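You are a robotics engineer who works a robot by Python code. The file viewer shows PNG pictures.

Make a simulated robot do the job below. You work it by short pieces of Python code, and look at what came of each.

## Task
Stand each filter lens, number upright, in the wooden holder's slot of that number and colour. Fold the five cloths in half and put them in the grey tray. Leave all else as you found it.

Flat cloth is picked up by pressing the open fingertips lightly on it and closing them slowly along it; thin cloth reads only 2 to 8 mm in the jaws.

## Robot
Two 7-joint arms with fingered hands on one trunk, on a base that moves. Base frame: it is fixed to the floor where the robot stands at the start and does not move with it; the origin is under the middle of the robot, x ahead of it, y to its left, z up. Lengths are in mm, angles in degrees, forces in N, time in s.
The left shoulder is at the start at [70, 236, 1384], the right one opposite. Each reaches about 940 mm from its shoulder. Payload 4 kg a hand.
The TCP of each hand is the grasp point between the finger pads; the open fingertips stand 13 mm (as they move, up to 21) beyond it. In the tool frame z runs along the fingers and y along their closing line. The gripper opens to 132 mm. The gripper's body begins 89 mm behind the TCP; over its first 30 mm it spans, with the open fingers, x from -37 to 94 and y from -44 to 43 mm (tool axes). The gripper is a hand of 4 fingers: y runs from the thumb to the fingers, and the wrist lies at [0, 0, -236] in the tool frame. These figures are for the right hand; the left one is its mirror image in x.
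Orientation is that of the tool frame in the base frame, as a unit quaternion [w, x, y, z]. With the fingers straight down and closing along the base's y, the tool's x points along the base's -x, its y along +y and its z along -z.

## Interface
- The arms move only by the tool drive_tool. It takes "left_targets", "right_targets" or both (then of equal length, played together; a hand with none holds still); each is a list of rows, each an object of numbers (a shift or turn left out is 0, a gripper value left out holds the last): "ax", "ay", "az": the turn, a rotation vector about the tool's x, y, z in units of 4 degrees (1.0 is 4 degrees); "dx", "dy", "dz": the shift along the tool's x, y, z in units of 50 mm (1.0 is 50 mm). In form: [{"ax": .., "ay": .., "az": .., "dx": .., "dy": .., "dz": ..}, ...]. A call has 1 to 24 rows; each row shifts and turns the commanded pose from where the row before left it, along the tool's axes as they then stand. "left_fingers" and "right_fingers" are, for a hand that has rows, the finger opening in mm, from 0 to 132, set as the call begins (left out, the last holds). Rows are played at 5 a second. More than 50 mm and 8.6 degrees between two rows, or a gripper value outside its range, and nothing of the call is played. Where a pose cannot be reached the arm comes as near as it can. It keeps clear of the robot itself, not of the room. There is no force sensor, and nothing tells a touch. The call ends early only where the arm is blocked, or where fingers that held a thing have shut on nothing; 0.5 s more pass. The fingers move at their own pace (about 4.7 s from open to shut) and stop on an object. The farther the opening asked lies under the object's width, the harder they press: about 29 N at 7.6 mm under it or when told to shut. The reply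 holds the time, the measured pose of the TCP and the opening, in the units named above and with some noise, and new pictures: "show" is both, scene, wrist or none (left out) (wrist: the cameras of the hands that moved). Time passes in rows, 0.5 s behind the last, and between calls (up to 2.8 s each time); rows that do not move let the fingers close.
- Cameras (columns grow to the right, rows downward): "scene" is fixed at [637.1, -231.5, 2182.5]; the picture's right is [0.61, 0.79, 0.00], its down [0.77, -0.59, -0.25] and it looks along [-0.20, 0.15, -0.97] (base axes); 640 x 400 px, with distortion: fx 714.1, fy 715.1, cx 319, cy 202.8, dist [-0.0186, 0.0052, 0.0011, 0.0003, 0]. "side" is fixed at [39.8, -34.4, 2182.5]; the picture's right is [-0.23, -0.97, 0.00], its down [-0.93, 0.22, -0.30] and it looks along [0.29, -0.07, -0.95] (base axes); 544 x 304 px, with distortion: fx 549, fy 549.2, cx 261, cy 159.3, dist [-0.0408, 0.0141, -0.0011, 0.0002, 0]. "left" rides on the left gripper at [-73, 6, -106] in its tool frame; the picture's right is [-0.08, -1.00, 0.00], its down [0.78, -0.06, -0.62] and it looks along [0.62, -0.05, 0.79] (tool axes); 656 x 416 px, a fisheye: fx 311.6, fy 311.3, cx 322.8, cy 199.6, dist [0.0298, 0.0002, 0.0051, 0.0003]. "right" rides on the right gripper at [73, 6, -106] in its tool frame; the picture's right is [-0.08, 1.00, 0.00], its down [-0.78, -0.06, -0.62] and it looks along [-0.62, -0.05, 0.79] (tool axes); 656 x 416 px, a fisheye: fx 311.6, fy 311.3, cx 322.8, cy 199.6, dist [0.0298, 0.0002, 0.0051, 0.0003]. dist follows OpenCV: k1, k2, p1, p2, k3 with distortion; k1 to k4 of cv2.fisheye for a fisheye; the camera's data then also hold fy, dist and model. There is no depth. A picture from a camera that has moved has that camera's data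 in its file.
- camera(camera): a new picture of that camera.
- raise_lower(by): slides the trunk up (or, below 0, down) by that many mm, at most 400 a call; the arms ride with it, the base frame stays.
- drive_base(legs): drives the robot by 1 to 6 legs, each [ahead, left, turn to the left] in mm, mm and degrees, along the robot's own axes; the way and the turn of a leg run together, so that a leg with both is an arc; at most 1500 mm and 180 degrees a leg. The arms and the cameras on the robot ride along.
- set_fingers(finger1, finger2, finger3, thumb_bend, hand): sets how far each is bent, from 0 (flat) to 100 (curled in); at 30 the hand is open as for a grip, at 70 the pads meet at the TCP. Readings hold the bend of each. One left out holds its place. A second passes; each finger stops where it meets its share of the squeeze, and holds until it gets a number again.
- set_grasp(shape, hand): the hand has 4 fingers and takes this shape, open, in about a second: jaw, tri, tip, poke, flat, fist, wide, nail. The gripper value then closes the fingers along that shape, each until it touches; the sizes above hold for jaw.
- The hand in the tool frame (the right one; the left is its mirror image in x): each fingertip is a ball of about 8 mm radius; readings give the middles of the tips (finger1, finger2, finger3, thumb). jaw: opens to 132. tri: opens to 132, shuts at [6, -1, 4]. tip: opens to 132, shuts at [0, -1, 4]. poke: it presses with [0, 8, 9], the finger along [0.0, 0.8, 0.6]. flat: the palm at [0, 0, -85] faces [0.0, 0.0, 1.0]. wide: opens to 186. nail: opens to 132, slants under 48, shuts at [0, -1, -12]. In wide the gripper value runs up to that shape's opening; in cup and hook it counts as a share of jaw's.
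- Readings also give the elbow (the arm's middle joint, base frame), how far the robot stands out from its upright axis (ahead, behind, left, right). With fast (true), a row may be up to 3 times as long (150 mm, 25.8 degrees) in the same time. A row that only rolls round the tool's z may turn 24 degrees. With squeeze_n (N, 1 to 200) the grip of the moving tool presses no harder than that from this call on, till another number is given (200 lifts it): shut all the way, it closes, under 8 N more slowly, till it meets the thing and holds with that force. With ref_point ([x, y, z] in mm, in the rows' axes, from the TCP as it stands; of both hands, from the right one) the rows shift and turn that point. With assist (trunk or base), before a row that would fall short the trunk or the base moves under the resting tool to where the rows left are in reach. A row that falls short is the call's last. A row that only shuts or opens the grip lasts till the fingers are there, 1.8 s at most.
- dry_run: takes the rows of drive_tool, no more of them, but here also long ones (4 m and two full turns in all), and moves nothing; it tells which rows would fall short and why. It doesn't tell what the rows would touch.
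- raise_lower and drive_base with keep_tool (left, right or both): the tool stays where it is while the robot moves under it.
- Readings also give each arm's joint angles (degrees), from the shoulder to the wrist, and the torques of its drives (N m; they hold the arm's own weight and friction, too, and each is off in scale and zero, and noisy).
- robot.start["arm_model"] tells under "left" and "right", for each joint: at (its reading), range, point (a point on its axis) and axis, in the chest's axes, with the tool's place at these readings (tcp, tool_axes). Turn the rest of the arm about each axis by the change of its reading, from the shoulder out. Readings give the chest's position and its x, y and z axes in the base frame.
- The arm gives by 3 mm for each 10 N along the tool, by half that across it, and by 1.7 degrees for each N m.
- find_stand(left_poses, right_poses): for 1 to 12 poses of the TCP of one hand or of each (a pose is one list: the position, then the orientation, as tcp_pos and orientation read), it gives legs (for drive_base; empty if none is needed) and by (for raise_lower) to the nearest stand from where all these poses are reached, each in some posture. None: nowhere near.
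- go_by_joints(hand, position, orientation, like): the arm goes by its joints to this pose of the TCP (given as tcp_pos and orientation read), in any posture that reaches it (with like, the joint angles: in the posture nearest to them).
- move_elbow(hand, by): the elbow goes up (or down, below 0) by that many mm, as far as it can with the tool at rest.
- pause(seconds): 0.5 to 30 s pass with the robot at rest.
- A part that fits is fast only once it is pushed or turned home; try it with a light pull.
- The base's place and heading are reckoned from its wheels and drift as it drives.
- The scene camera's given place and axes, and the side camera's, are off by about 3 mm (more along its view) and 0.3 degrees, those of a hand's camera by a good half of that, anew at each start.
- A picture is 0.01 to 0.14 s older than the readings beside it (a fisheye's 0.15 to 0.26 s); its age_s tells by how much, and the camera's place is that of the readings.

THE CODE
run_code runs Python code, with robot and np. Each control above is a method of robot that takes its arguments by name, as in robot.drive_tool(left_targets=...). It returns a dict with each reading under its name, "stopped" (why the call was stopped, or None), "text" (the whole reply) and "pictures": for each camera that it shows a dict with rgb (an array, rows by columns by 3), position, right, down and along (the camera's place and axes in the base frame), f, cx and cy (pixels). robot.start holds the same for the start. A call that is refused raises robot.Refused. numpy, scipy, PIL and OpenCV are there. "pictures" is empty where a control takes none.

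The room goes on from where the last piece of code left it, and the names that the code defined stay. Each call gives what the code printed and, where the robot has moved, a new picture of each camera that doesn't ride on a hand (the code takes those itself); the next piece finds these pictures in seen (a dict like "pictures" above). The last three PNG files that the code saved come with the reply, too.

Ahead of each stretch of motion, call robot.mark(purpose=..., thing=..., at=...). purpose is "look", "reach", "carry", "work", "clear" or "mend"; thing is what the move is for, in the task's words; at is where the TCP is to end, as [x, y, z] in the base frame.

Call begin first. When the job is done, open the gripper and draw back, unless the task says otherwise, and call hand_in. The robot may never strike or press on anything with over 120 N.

Request:
begin()

```text
The code runs in /workdir/runs/start0.
time_s: 0.0
left_tcp_pos: [485.5, -11.5, 1105.7]
left_orientation: [0.003, 0.001, 1.0, -0.001]
left_gripper_width: 131.8
left_shape: jaw
left_bend: [30.0, 30.0, 30.0, 30.0]
left_fingertips: [[-22.7, 73.8, 4.9], [0.1, 75.0, 5.2], [23.5, 73.8, 5.4], [-0.6, -76.0, 3.8]]
left_joint angles: [109.1, 8.7, -107.4, 98.6, -72.7, 16.1, -90.6]
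left_joint torques: [22.8, 3.84, 5.44, -3.43, -0.08, 0.15, 0.14]
left_elbow: [401.9, 259.0, 1489.1]
right_tcp_pos: [378.1, -484.4, 1052.8]
right_orientation: [0.003, -0.002, 1.0, -0.002]
right_gripper_width: 131.8
right_shape: jaw
right_bend: [30.0, 30.0, 30.0, 30.0]
right_fingertips: [[22.9, 74.3, 5.4], [-0.6, 73.6, 5.2], [-23.0, 73.6, 4.8], [0.7, -75.0, 4.1]]
right_joint angles: [-17.1, 120.9, -11.6, 119.6, -49.3, 11.2, 35.4]
right_joint torques: [9.02, 13.3, 6.06, -1.54, 0.05, -0.13, 0.11]
right_elbow: [150.1, -536.9, 1540.0]
trunk travel left (down, up): [-863.0, 77.0]
robot x, y, heading: [-1.1, -0.6, -0.2]
stands out: [590.0, 290.0, 320.0, 620.0]
chest position: [4.4, -2.6, 1383.5]
chest axes: [[1.0, 0.0, -0.0031], [0.0, 1.0, 0.0018], [0.0031, -0.0018, 1.0]]
at 0 s; pictures: scene, side
```

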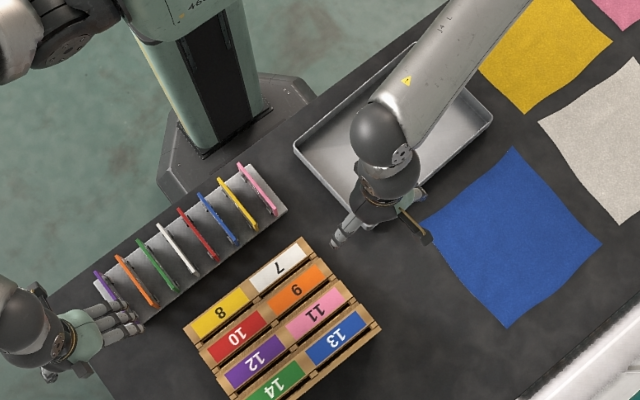

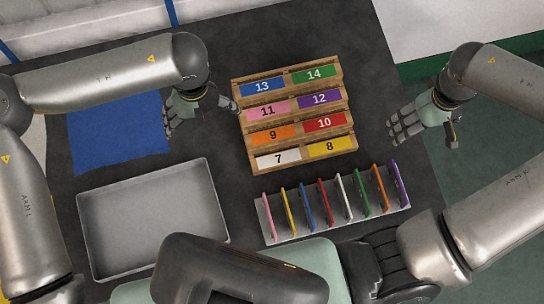

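```python
import json, cv2
from PIL import Image
print(robot.start.keys())
for k,v in robot.start.items():
    if k not in ('pictures','text'): print(k, v)
P={}
for c in ['scene','side','left','right']:
    r=robot.camera(camera=c)
    p=r['pictures'][c]; P[c]=p
    print(c,{k:v for k,v in p.items() if k!='rgb'})
def save(p,name,s=2,box=None):
    im=p['rgb'] if isinstance(p,dict) else p
    if box: im=im[box[1]:box[3],box[0]:box[2]]
    Image.fromarray(cv2.resize(np.ascontiguousarray(im),None,fx=s,fy=s,interpolation=cv2.INTER_CUBIC)).save(name)
save(P['scene'],'scene.png',2.5);save(P['left'],'left.png');save(P['right'],'right.png')
save(P['side'],'side.png',3)
```

```text
dict_keys(['stopped', 'text', 'time_s', 'left_tcp_pos', 'left_orientation', 'left_gripper_width', 'left_shape', 'left_bend', 'left_fingertips', 'left_joint angles', 'left_joint torques', 'left_elbow', 'right_tcp_pos', 'right_orientation', 'right_gripper_width', 'right_shape', 'right_bend', 'right_fingertips', 'right_joint angles', 'right_joint torques', 'right_elbow', 'trunk travel left (down, up)', 'robot x, y, heading', 'stands out', 'chest position', 'chest axes', 'pictures', 'arm_model'])
stopped None
time_s 0.0
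left_tcp_pos [485.5, -11.5, 1105.7]
left_orientation [0.003, 0.001, 1.0, -0.001]
left_gripper_width 131.8
left_shape jaw
left_bend [30.0, 30.0, 30.0, 30.0]
left_fingertips [[-22.7, 73.8, 4.9], [0.1, 75.0, 5.2], [23.5, 73.8, 5.4], [-0.6, -76.0, 3.8]]
left_joint angles [109.1, 8.7, -107.4, 98.6, -72.7, 16.1, -90.6]
left_joint torques [22.8, 3.84, 5.44, -3.43, -0.08, 0.15, 0.14]
left_elbow [401.9, 259.0, 1489.1]
right_tcp_pos [378.1, -484.4, 1052.8]
right_orientation [0.003, -0.002, 1.0, -0.002]
right_gripper_width 131.8
right_shape jaw
right_bend [30.0, 30.0, 30.0, 30.0]
right_fingertips [[22.9, 74.3, 5.4], [-0.6, 73.6, 5.2], [-23.0, 73.6, 4.8], [0.7, -75.0, 4.1]]
right_joint angles [-17.1, 120.9, -11.6, 119.6, -49.3, 11.2, 35.4]
right_joint torques [9.02, 13.3, 6.06, -1.54, 0.05, -0.13, 0.11]
right_elbow [150.1, -536.9, 1540.0]
trunk travel left (down, up) [-863.0, 77.0]
robot x, y, heading [-1.1, -0.6, -0.2]
stands out [590.0, 290.0, 320.0, 620.0]
chest position [4.4, -2.6, 1383.5]
chest axes [[1.0, 0.0, -0.0031], [0.0, 1.0, 0.0018], [0.0031, -0.0018, 1.0]]
arm_model {'left': {'at': [109.15, 8.73, -107.43, 98.58, -72.72, 16.14, -90.6], 'range': [[-66.0, 170.0], [-23.0, 147.0], [-147.0, 147.0], [2.0, 144.0], [-84.0, 84.0], [-115.0, 115.0], [-172.0, 172.0]], 'point': [[65.7, 164.7, 0.2], [65.7, 238.0, 0.1], [162.9, 253.9, 34.1], [397.1, 261.3, 106.3], [453.4, -6.1, 37.1], [476.1, -6.3, -38.1], [476.7, -6.6, -93.1]], 'axis': [[0.0, -1.0, 0.0018], [-0.331, 0.0017, 0.9436], [-0.9327, -0.1523, -0.3269], [0.2729, 0.2945, -0.9159], [-0.9575, -0.0098, -0.2884], [-0.0087, 0.9999, -0.0054], [-0.011, 0.0053, 0.9999]], 'slides': [False, False, False, False, False, False, False], 'tcp': [478.7, -7.6, -274.4], 'tool_axes': [[-0.9999, 0.0017, -0.011], [0.0018, 1.0, -0.0052], [0.011, -0.0053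, -0.9999]]}, 'right': {'at': [-17.12, 120.94, -11.55, 119.59, -49.25, 11.17, 35.35], 'range': [[-66.0, 170.0], [-23.0, 147.0], [-147.0, 147.0], [2.0, 144.0], [-84.0, 84.0], [-115.0, 115.0], [-172.0, 172.0]], 'point': [[65.7, -159.8, 0.8], [65.7, -233.0, 0.9], [81.3, -322.3, 52.3], [145.5, -533.9, 158.1], [358.8, -465.7, -13.2], [368.6, -478.6, -89.9], [369.3, -479.1, -144.9]], 'axis': [[0.0, -1.0, 0.0018], [-0.9566, 0.0005, 0.2914], [0.1498, -0.8569, 0.4933], [0.4365, 0.505, 0.7446], [0.5683, -0.7964, 0.2069], [0.8133, 0.5818, 0.0053], [0.0121, -0.0078, -0.9999]], 'slides': [False, False, False, False, False, False, False], 'tcp': [371.5, -480.5, -326.3], 'tool_axes': [[-0.9999, -0.0039, -0.0121], [-0.0038, 1.0, -0.0079], [0.0121, -0.0078, -0.9999]]}}
scene {'position': array([ 637.1, -231.5, 2182.5]), 'right': array([0.6099, 0.7925, 0.    ]), 'down': array([ 0.768 , -0.5911, -0.2465]), 'along': array([-0.1954,  0.1504, -0.9691]), 'f': 714.1, 'cx': 319.0, 'cy': 202.8, 'fy': 715.1, 'dist': array([-0.0186,  0.0052,  0.0011,  0.0003,  0.    ]), 'model': 'radial', 'age_s': 0.133}
side {'position': array([  39.8,  -34.4, 2182.5]), 'right': array([-0.2306, -0.973 ,  0.    ]), 'down': array([-0.9292,  0.2202, -0.2967]), 'along': array([ 0.2887, -0.0684, -0.955 ]), 'f': 549.0, 'cx': 261.0, 'cy': 159.3, 'fy': 549.2, 'dist': array([-0.0408,  0.0141, -0.0011,  0.0002,  0.    ]), 'model': 'radial', 'age_s': 0.113}
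left {'position': array([ 558.5,   -6.1, 1212.4]), 'right': array([ 0.075 , -0.9972,  0.0015]), 'down': array([-0.7881, -0.0583,  0.6128]), 'along': array([-0.6111, -0.0472, -0.7902]), 'f': 311.6, 'cx': 322.8, 'cy': 199.6, 'fy': 311.3, 'dist': array([0.0298, 0.0002, 0.0051, 0.0003]), 'model': 'fisheye', 'age_s': 0.188}
right {'position': array([ 305.8, -478. , 1158.1]), 'right': array([ 0.0742,  0.9973, -0.0034]), 'down': array([ 0.7814, -0.056 ,  0.6216]), 'along': array([ 0.6197, -0.0488, -0.7833]), 'f': 311.6, 'cx': 322.8, 'cy': 199.6, 'fy': 311.3, 'dist': array([0.0298, 0.0002, 0.0051, 0.0003]), 'model': 'fisheye', 'age_s': 0.188}
at 0 s; pictures: left.png, right.png, side.png
```

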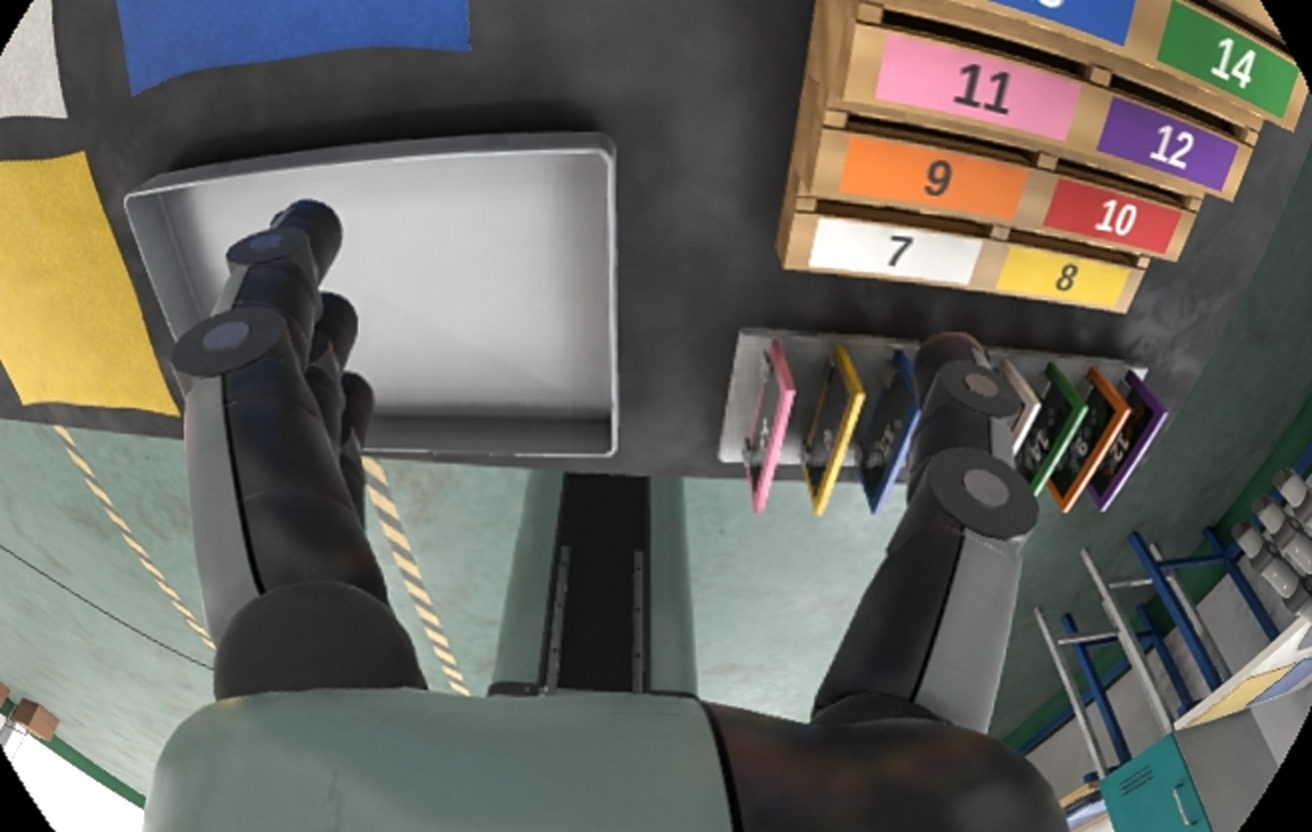

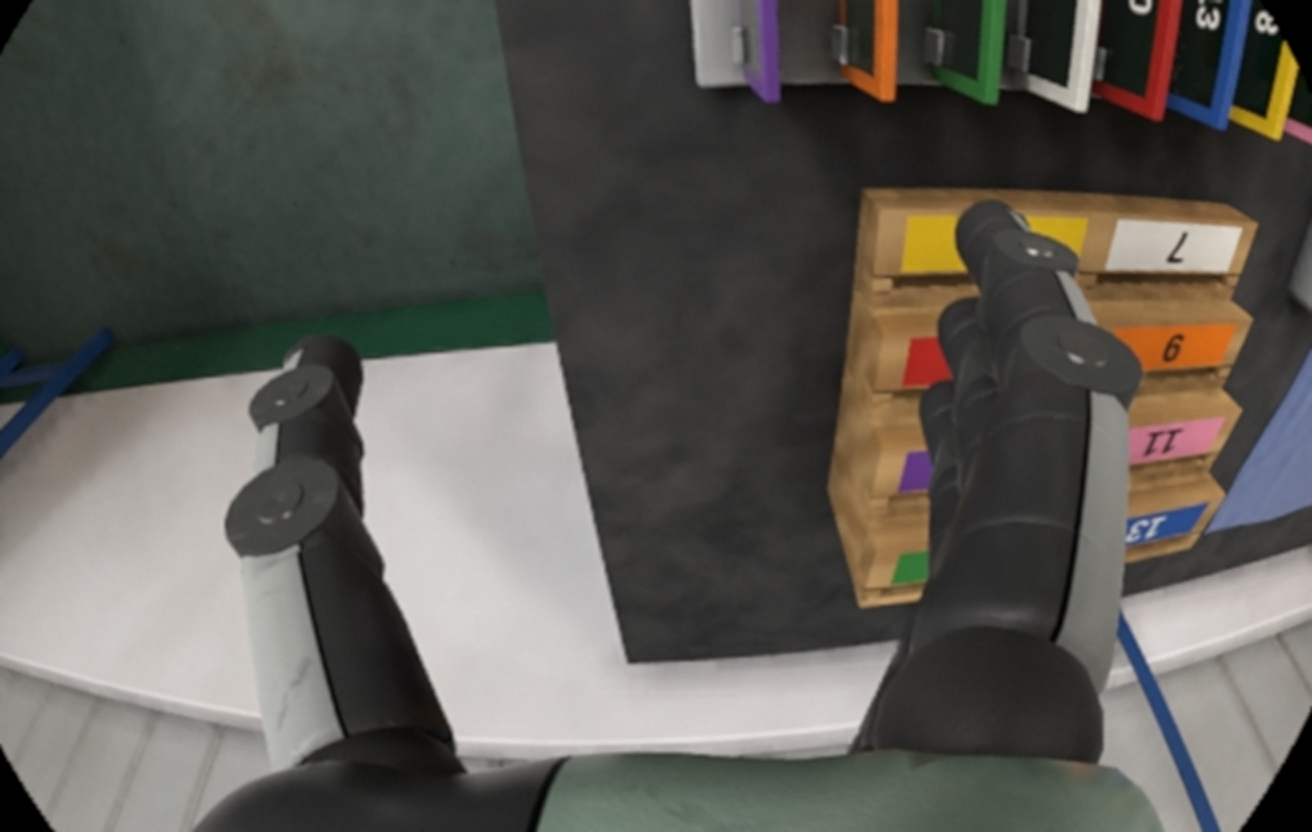

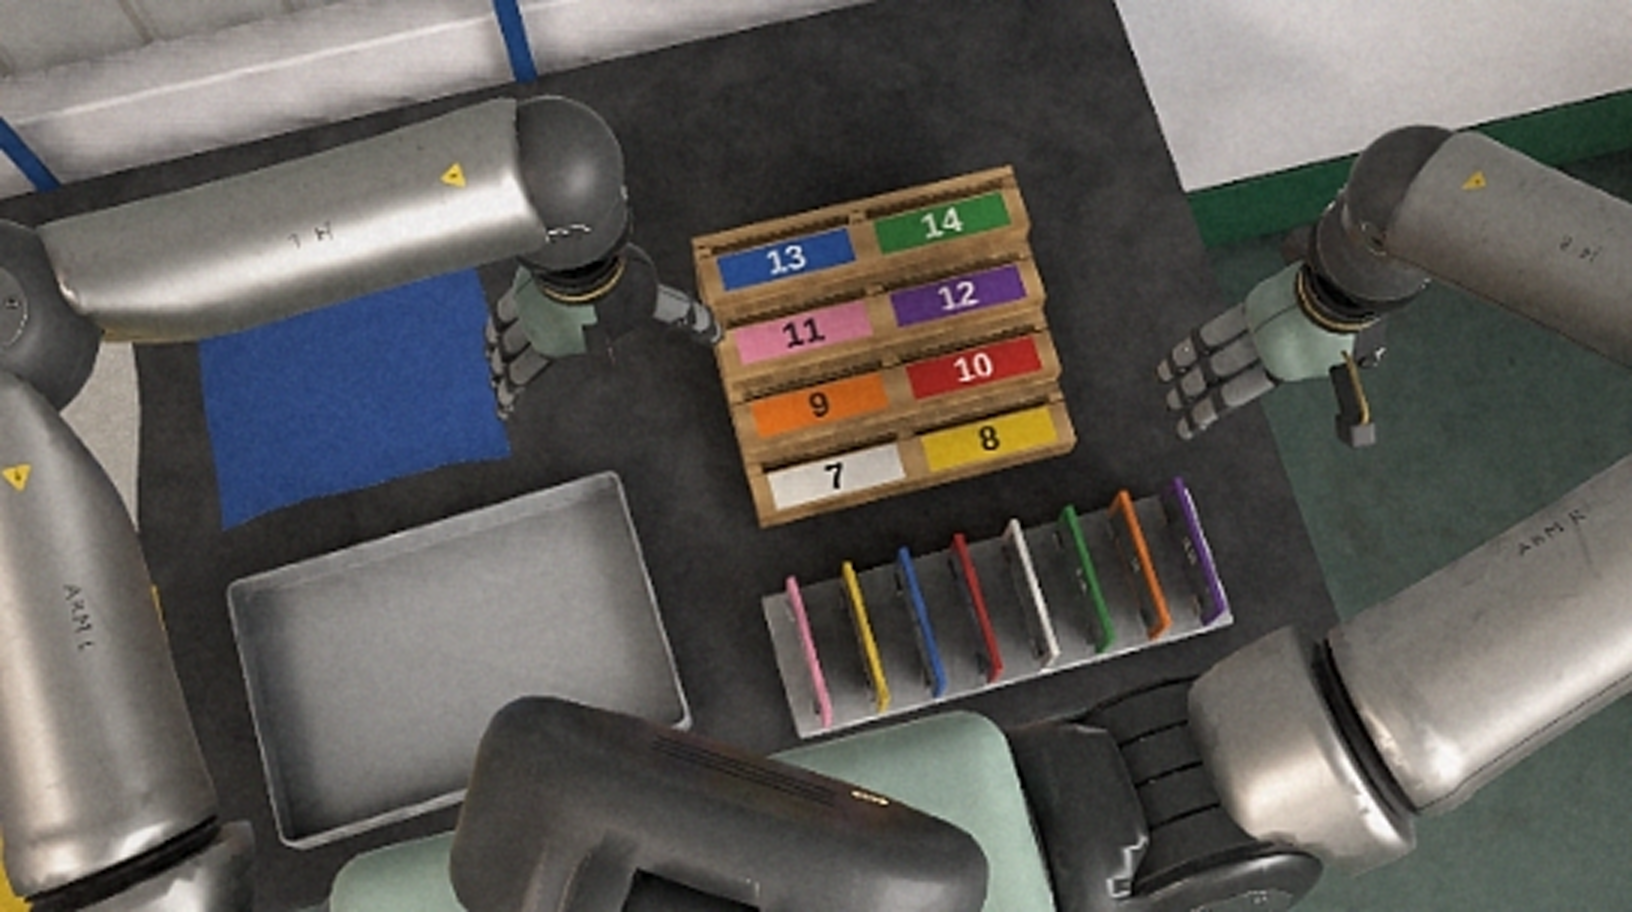

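View /workdir/runs/start0/scene.png

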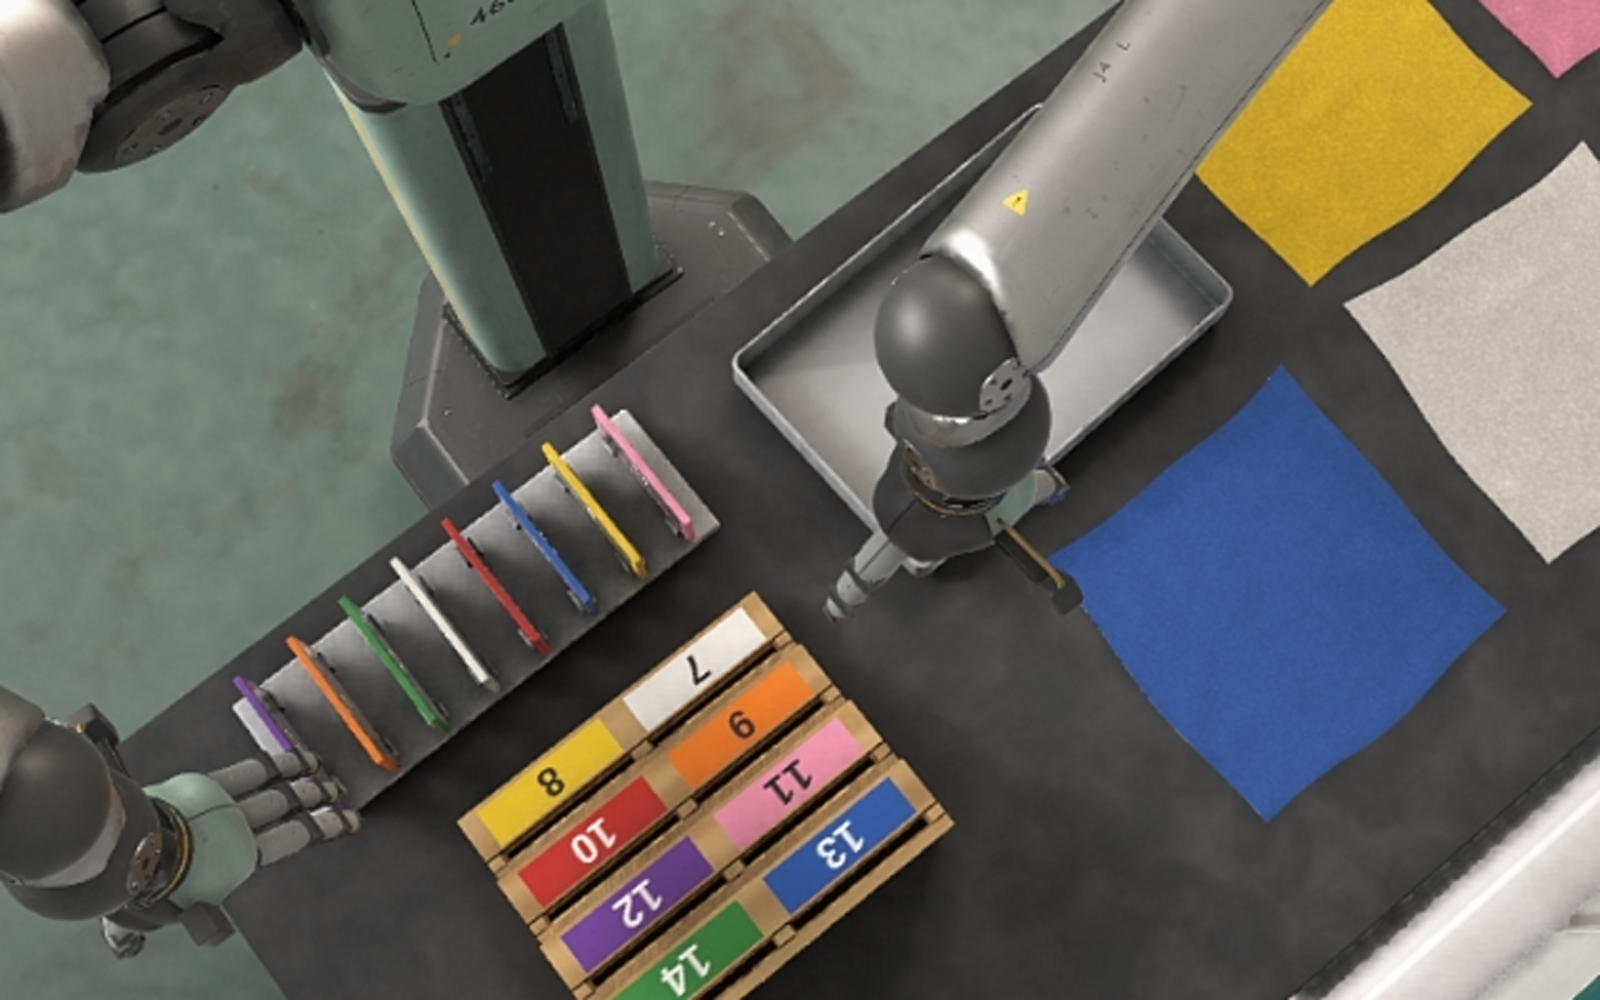

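```python
from scipy.spatial.transform import Rotation as Rot
from scipy.optimize import least_squares
np.set_printoptions(precision=1,suppress=True,linewidth=160)
def camR(p): return np.array([p['right'],p['down'],p['along']])
def Kof(p): return np.array([[p['f'],0,p['cx']],[0,p.get('fy',p['f']),p['cy']],[0,0,1.]])
def proj(p,X):
    X=np.atleast_2d(np.array(X,float)); c=(X-p['position'])@camR(p).T
    d=p['dist']
    if p['model']=='fisheye':
        r=np.hypot(c[:,0],c[:,1]); th=np.arctan2(r,c[:,2])
        td=th*(1+d[0]*th**2+d[1]*th**4+d[2]*th**6+d[3]*th**8)
        x=c[:,0]/np.maximum(r,1e-9)*td; y=c[:,1]/np.maximum(r,1e-9)*td
    else:
        a=c[:,0]/c[:,2]; b=c[:,1]/c[:,2]; r2=a*a+b*b
        k=1+d[0]*r2+d[1]*r2**2+d[4]*r2**3
        x=a*k+2*d[2]*a*b+d[3]*(r2+2*a*a); y=b*k+d[2]*(r2+2*b*b)+2*d[3]*a*b
    return np.c_[x*p['f']+p['cx'],y*p['fy']+p['cy']]
def ray(p,uv):
    u,v=uv; x=(u-p['cx'])/p['f']; y=(v-p['cy'])/p['fy']; d=p['dist']
    if p['model']=='fisheye':
        td=np.hypot(x,y); th=td
        for _ in range(30): th=td/(1+d[0]*th**2+d[1]*th**4+d[2]*th**6+d[3]*th**8)
        c=np.array([x/max(td,1e-9)*np.sin(th),y/max(td,1e-9)*np.sin(th),np.cos(th)])
    else:
        a,b=cv2.undistortPoints(np.array([[[u,v]]],float),Kof(p),np.array(d))[0,0]
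        c=np.array([a,b,1.]); c/=np.linalg.norm(c)
    return camR(p).T@c
def onz(p,uv,z):
    r=ray(p,uv); return p['position']+r*(z-p['position'][2])/r[2]
def tri(obs):
    A=np.zeros((3,3));b=np.zeros(3)
    for p,uv in obs:
        r=ray(p,uv); M=np.eye(3)-np.outer(r,r); A+=M; b+=M@p['position']
    X=np.linalg.solve(A,b)
    return X,[np.round(proj(p,X)[0]-uv,1) for p,uv in obs]
def crop(p,name,box,s,grid=20,pts=None):
    im=p['rgb'][box[1]:box[3],box[0]:box[2]]
    im=cv2.resize(np.ascontiguousarray(im),None,fx=s,fy=s,interpolation=cv2.INTER_CUBIC)
    if grid:
        for u in range((box[0]+grid-1)//grid*grid,box[2],grid):
            x=int((u-box[0]+.5)*s); cv2.line(im,(x,0),(x,10),(0,255,255),1); cv2.putText(im,str(u),(x+2,22),0,.45,(0,255,255),1)
        for v in range((box[1]+grid-1)//grid*grid,box[3],grid):
            y=int((v-box[1]+.5)*s); cv2.line(im,(0,y),(10,y),(0,255,255),1); cv2.putText(im,str(v),(12,y+4),0,.45,(0,255,255),1)
    if pts is not None:
        for u,v in pts: cv2.circle(im,(int((u-box[0]+.5)*s),int((v-box[1]+.5)*s)),3,(255,0,255),-1)
    Image.fromarray(im).save(name)
S0=P['scene'];D0=P['side'];L0=P['left'];R0=P['right']
crop(L0,'a.png',(340,140,610,280),6)
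crop(R0,'b.png',(330,0,656,120),5)
crop(S0,'c.png',(80,150,400,400),5)
f=lambda u,v,s:((u+.5)/s-.5,(v+.5)/s-.5)
print('holder front-left top',tri([(S0,f(753,592,2.5)),(D0,f(762,526,3)),(L0,f(783,268,2)),(R0,f(1257,220,2))]))
print('holder front-right',tri([(S0,f(457,824,2.5)),(D0,f(1075,448,3)),(L0,f(1127,311,2))]))
print('rack far left corner',tri([(S0,f(720,523,2.5)),(D0,f(762,598,3)),(L0,f(742,329,2))]))
print('blue cloth corner',tri([(S0,f(1282,364,2.5)),(D0,f(223,529,3)),(L0,f(133,96,2))]))
print('pink top far',tri([(S0,f(690,535,2.5)),(D0,f(792,578,3)),(L0,f(790,392,2))]))
print('pink top near',tri([(S0,f(597,407,2.5)),(D0,f(827,724,3)),(L0,f(758,511,2))]))
```

```text
holder front-left top (array([404.9, -99.1, 877.6]), [array([-1.6,  1.3]), array([-1.3, -2.1]), array([-1.1,  0.2]), array([ 1.1, -3.9])])
holder front-right (array([ 408.2, -370.3,  878.4]), [array([-1.8, -0.1]), array([-0.5, -1.4]), array([-2. ,  0.3])])
rack far left corner (array([345.1, -85.3, 856.7]), [array([-1.3,  2.4]), array([-1.1,  0.1]), array([-1.6,  1.8])])
blue cloth corner (array([509.5, 345.3, 843.9]), [array([-1.5,  2.3]), array([-1. ,  0.7]), array([-1.8,  0.7])])
pink top far (array([ 344.3, -110.8,  914.8]), [array([-2.1, -2. ]), array([-0.9, -0.9]), array([ 0.7, -2.3])])
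pink top near (array([ 225.8, -110.6,  908.6]), [array([-2.5,  1. ]), array([-0.9, -0.7]), array([-2.2,  0.3])])
at 0 s; pictures: a.png, b.png, c.png
```

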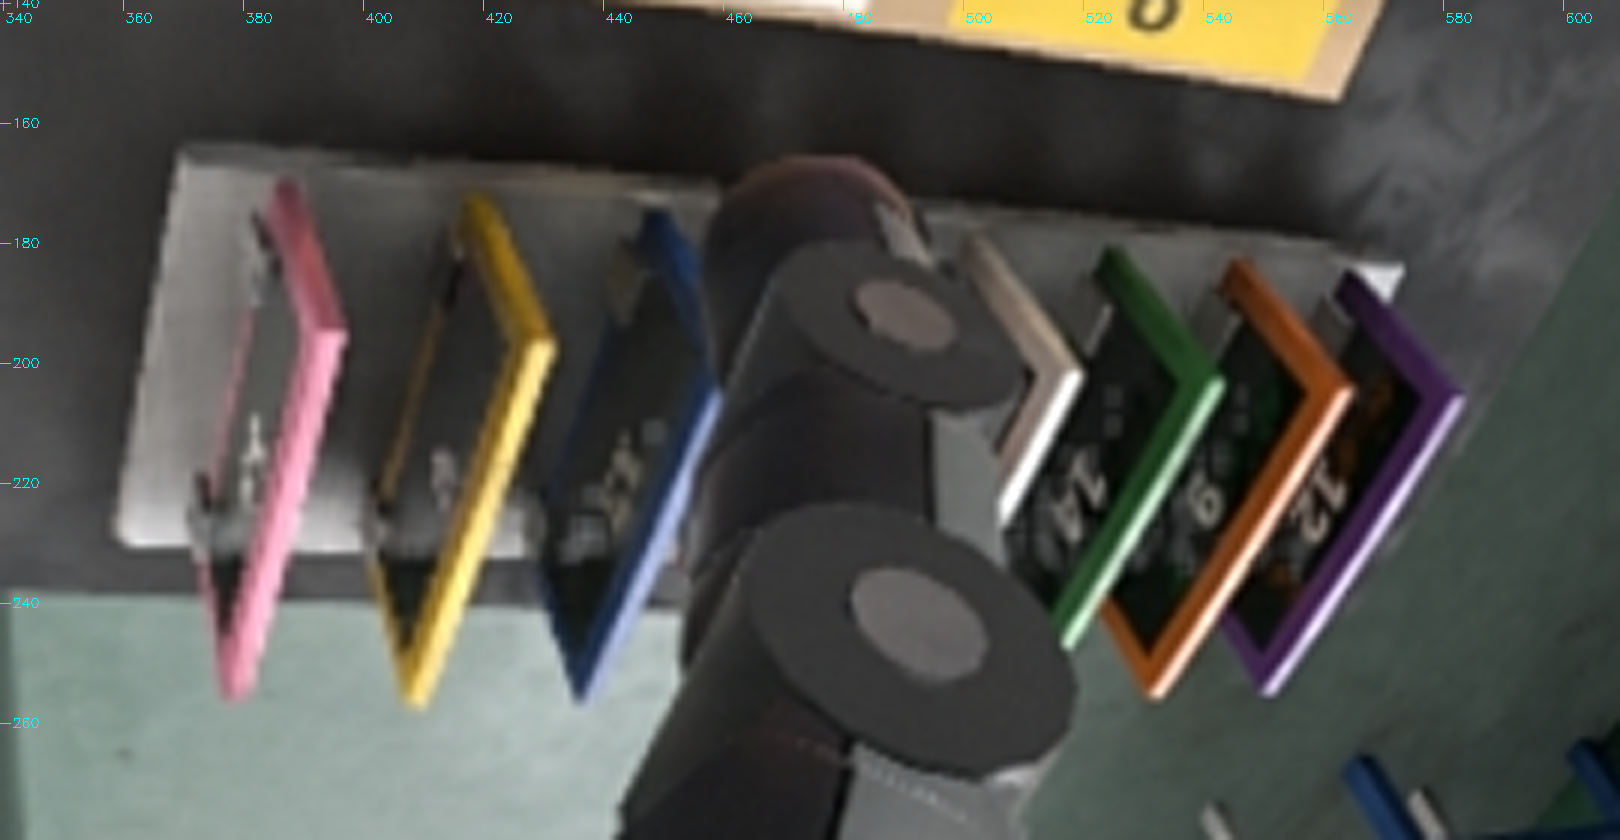

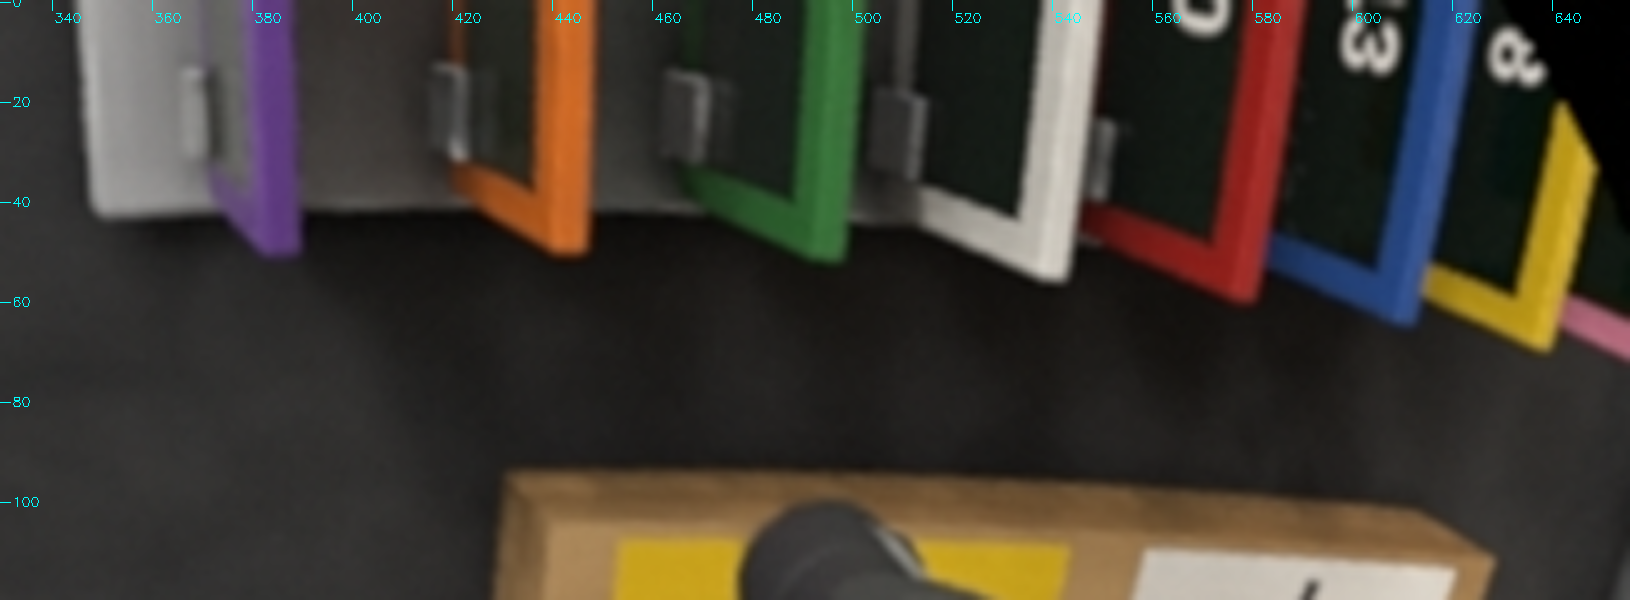

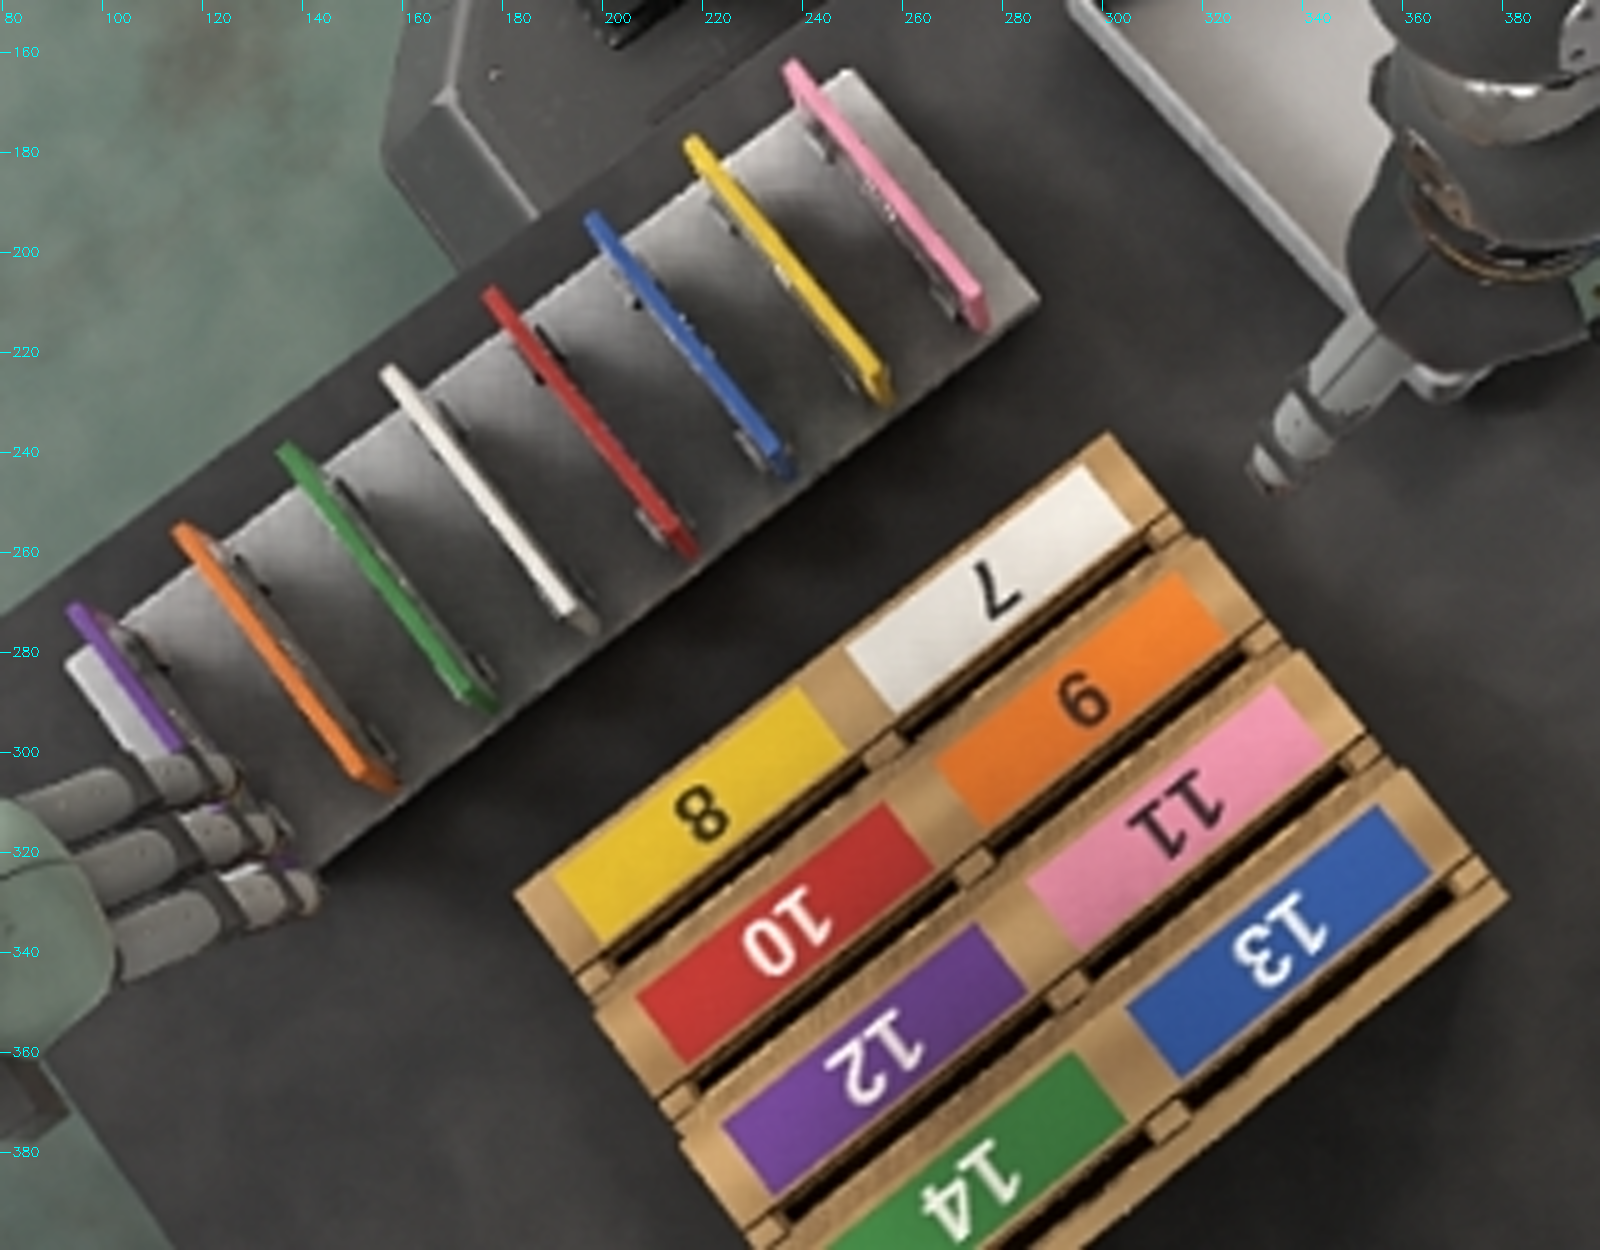

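```python
def multi(c,n=6):
    ims=[];
    for i in range(n):
        p=robot.camera(camera=c)['pictures'][c]; ims.append(p['rgb'].astype(float))
    p=dict(p); p['rgb']=np.clip(np.mean(ims,0),0,255).astype(np.uint8); p['sd']=np.std(ims,0).mean()
    return p
S0,D0,L0,R0=[multi(c) for c in ['scene','side','left','right']]
print([p['sd'] for p in (S0,D0,L0,R0)], robot.camera(camera='side')['time_s'])
crop(L0,'a.png',(380,0,656,170),6)
crop(R0,'b.png',(400,80,640,320),5)
crop(D0,'c.png',(220,45,420,255),6)
```

```text
Traceback (most recent call last):
  File "code3", line 9, in <module>
    print([p['sd'] for p in (S0,D0,L0,R0)], robot.camera(camera='side')['time_s'])
                                            ~~~~~~~~~~~~~~~~~~~~~~~~~~~^^^^^^^^^^
KeyError: 'time_s'
at 0 s; pictures: none, as the robot has not moved
```

```python
print([p['sd'] for p in (S0,D0,L0,R0)])
crop(L0,'a.png',(380,0,656,170),5)
crop(R0,'b.png',(400,80,640,320),5)
crop(D0,'c.png',(220,45,420,255),6)
```

```text
[np.float64(0.5884164922621867), np.float64(2.1463383242770413), np.float64(4.46707344662839), np.float64(4.2624892292088035)]
at 0 s; pictures: a.png, b.png, c.png
```

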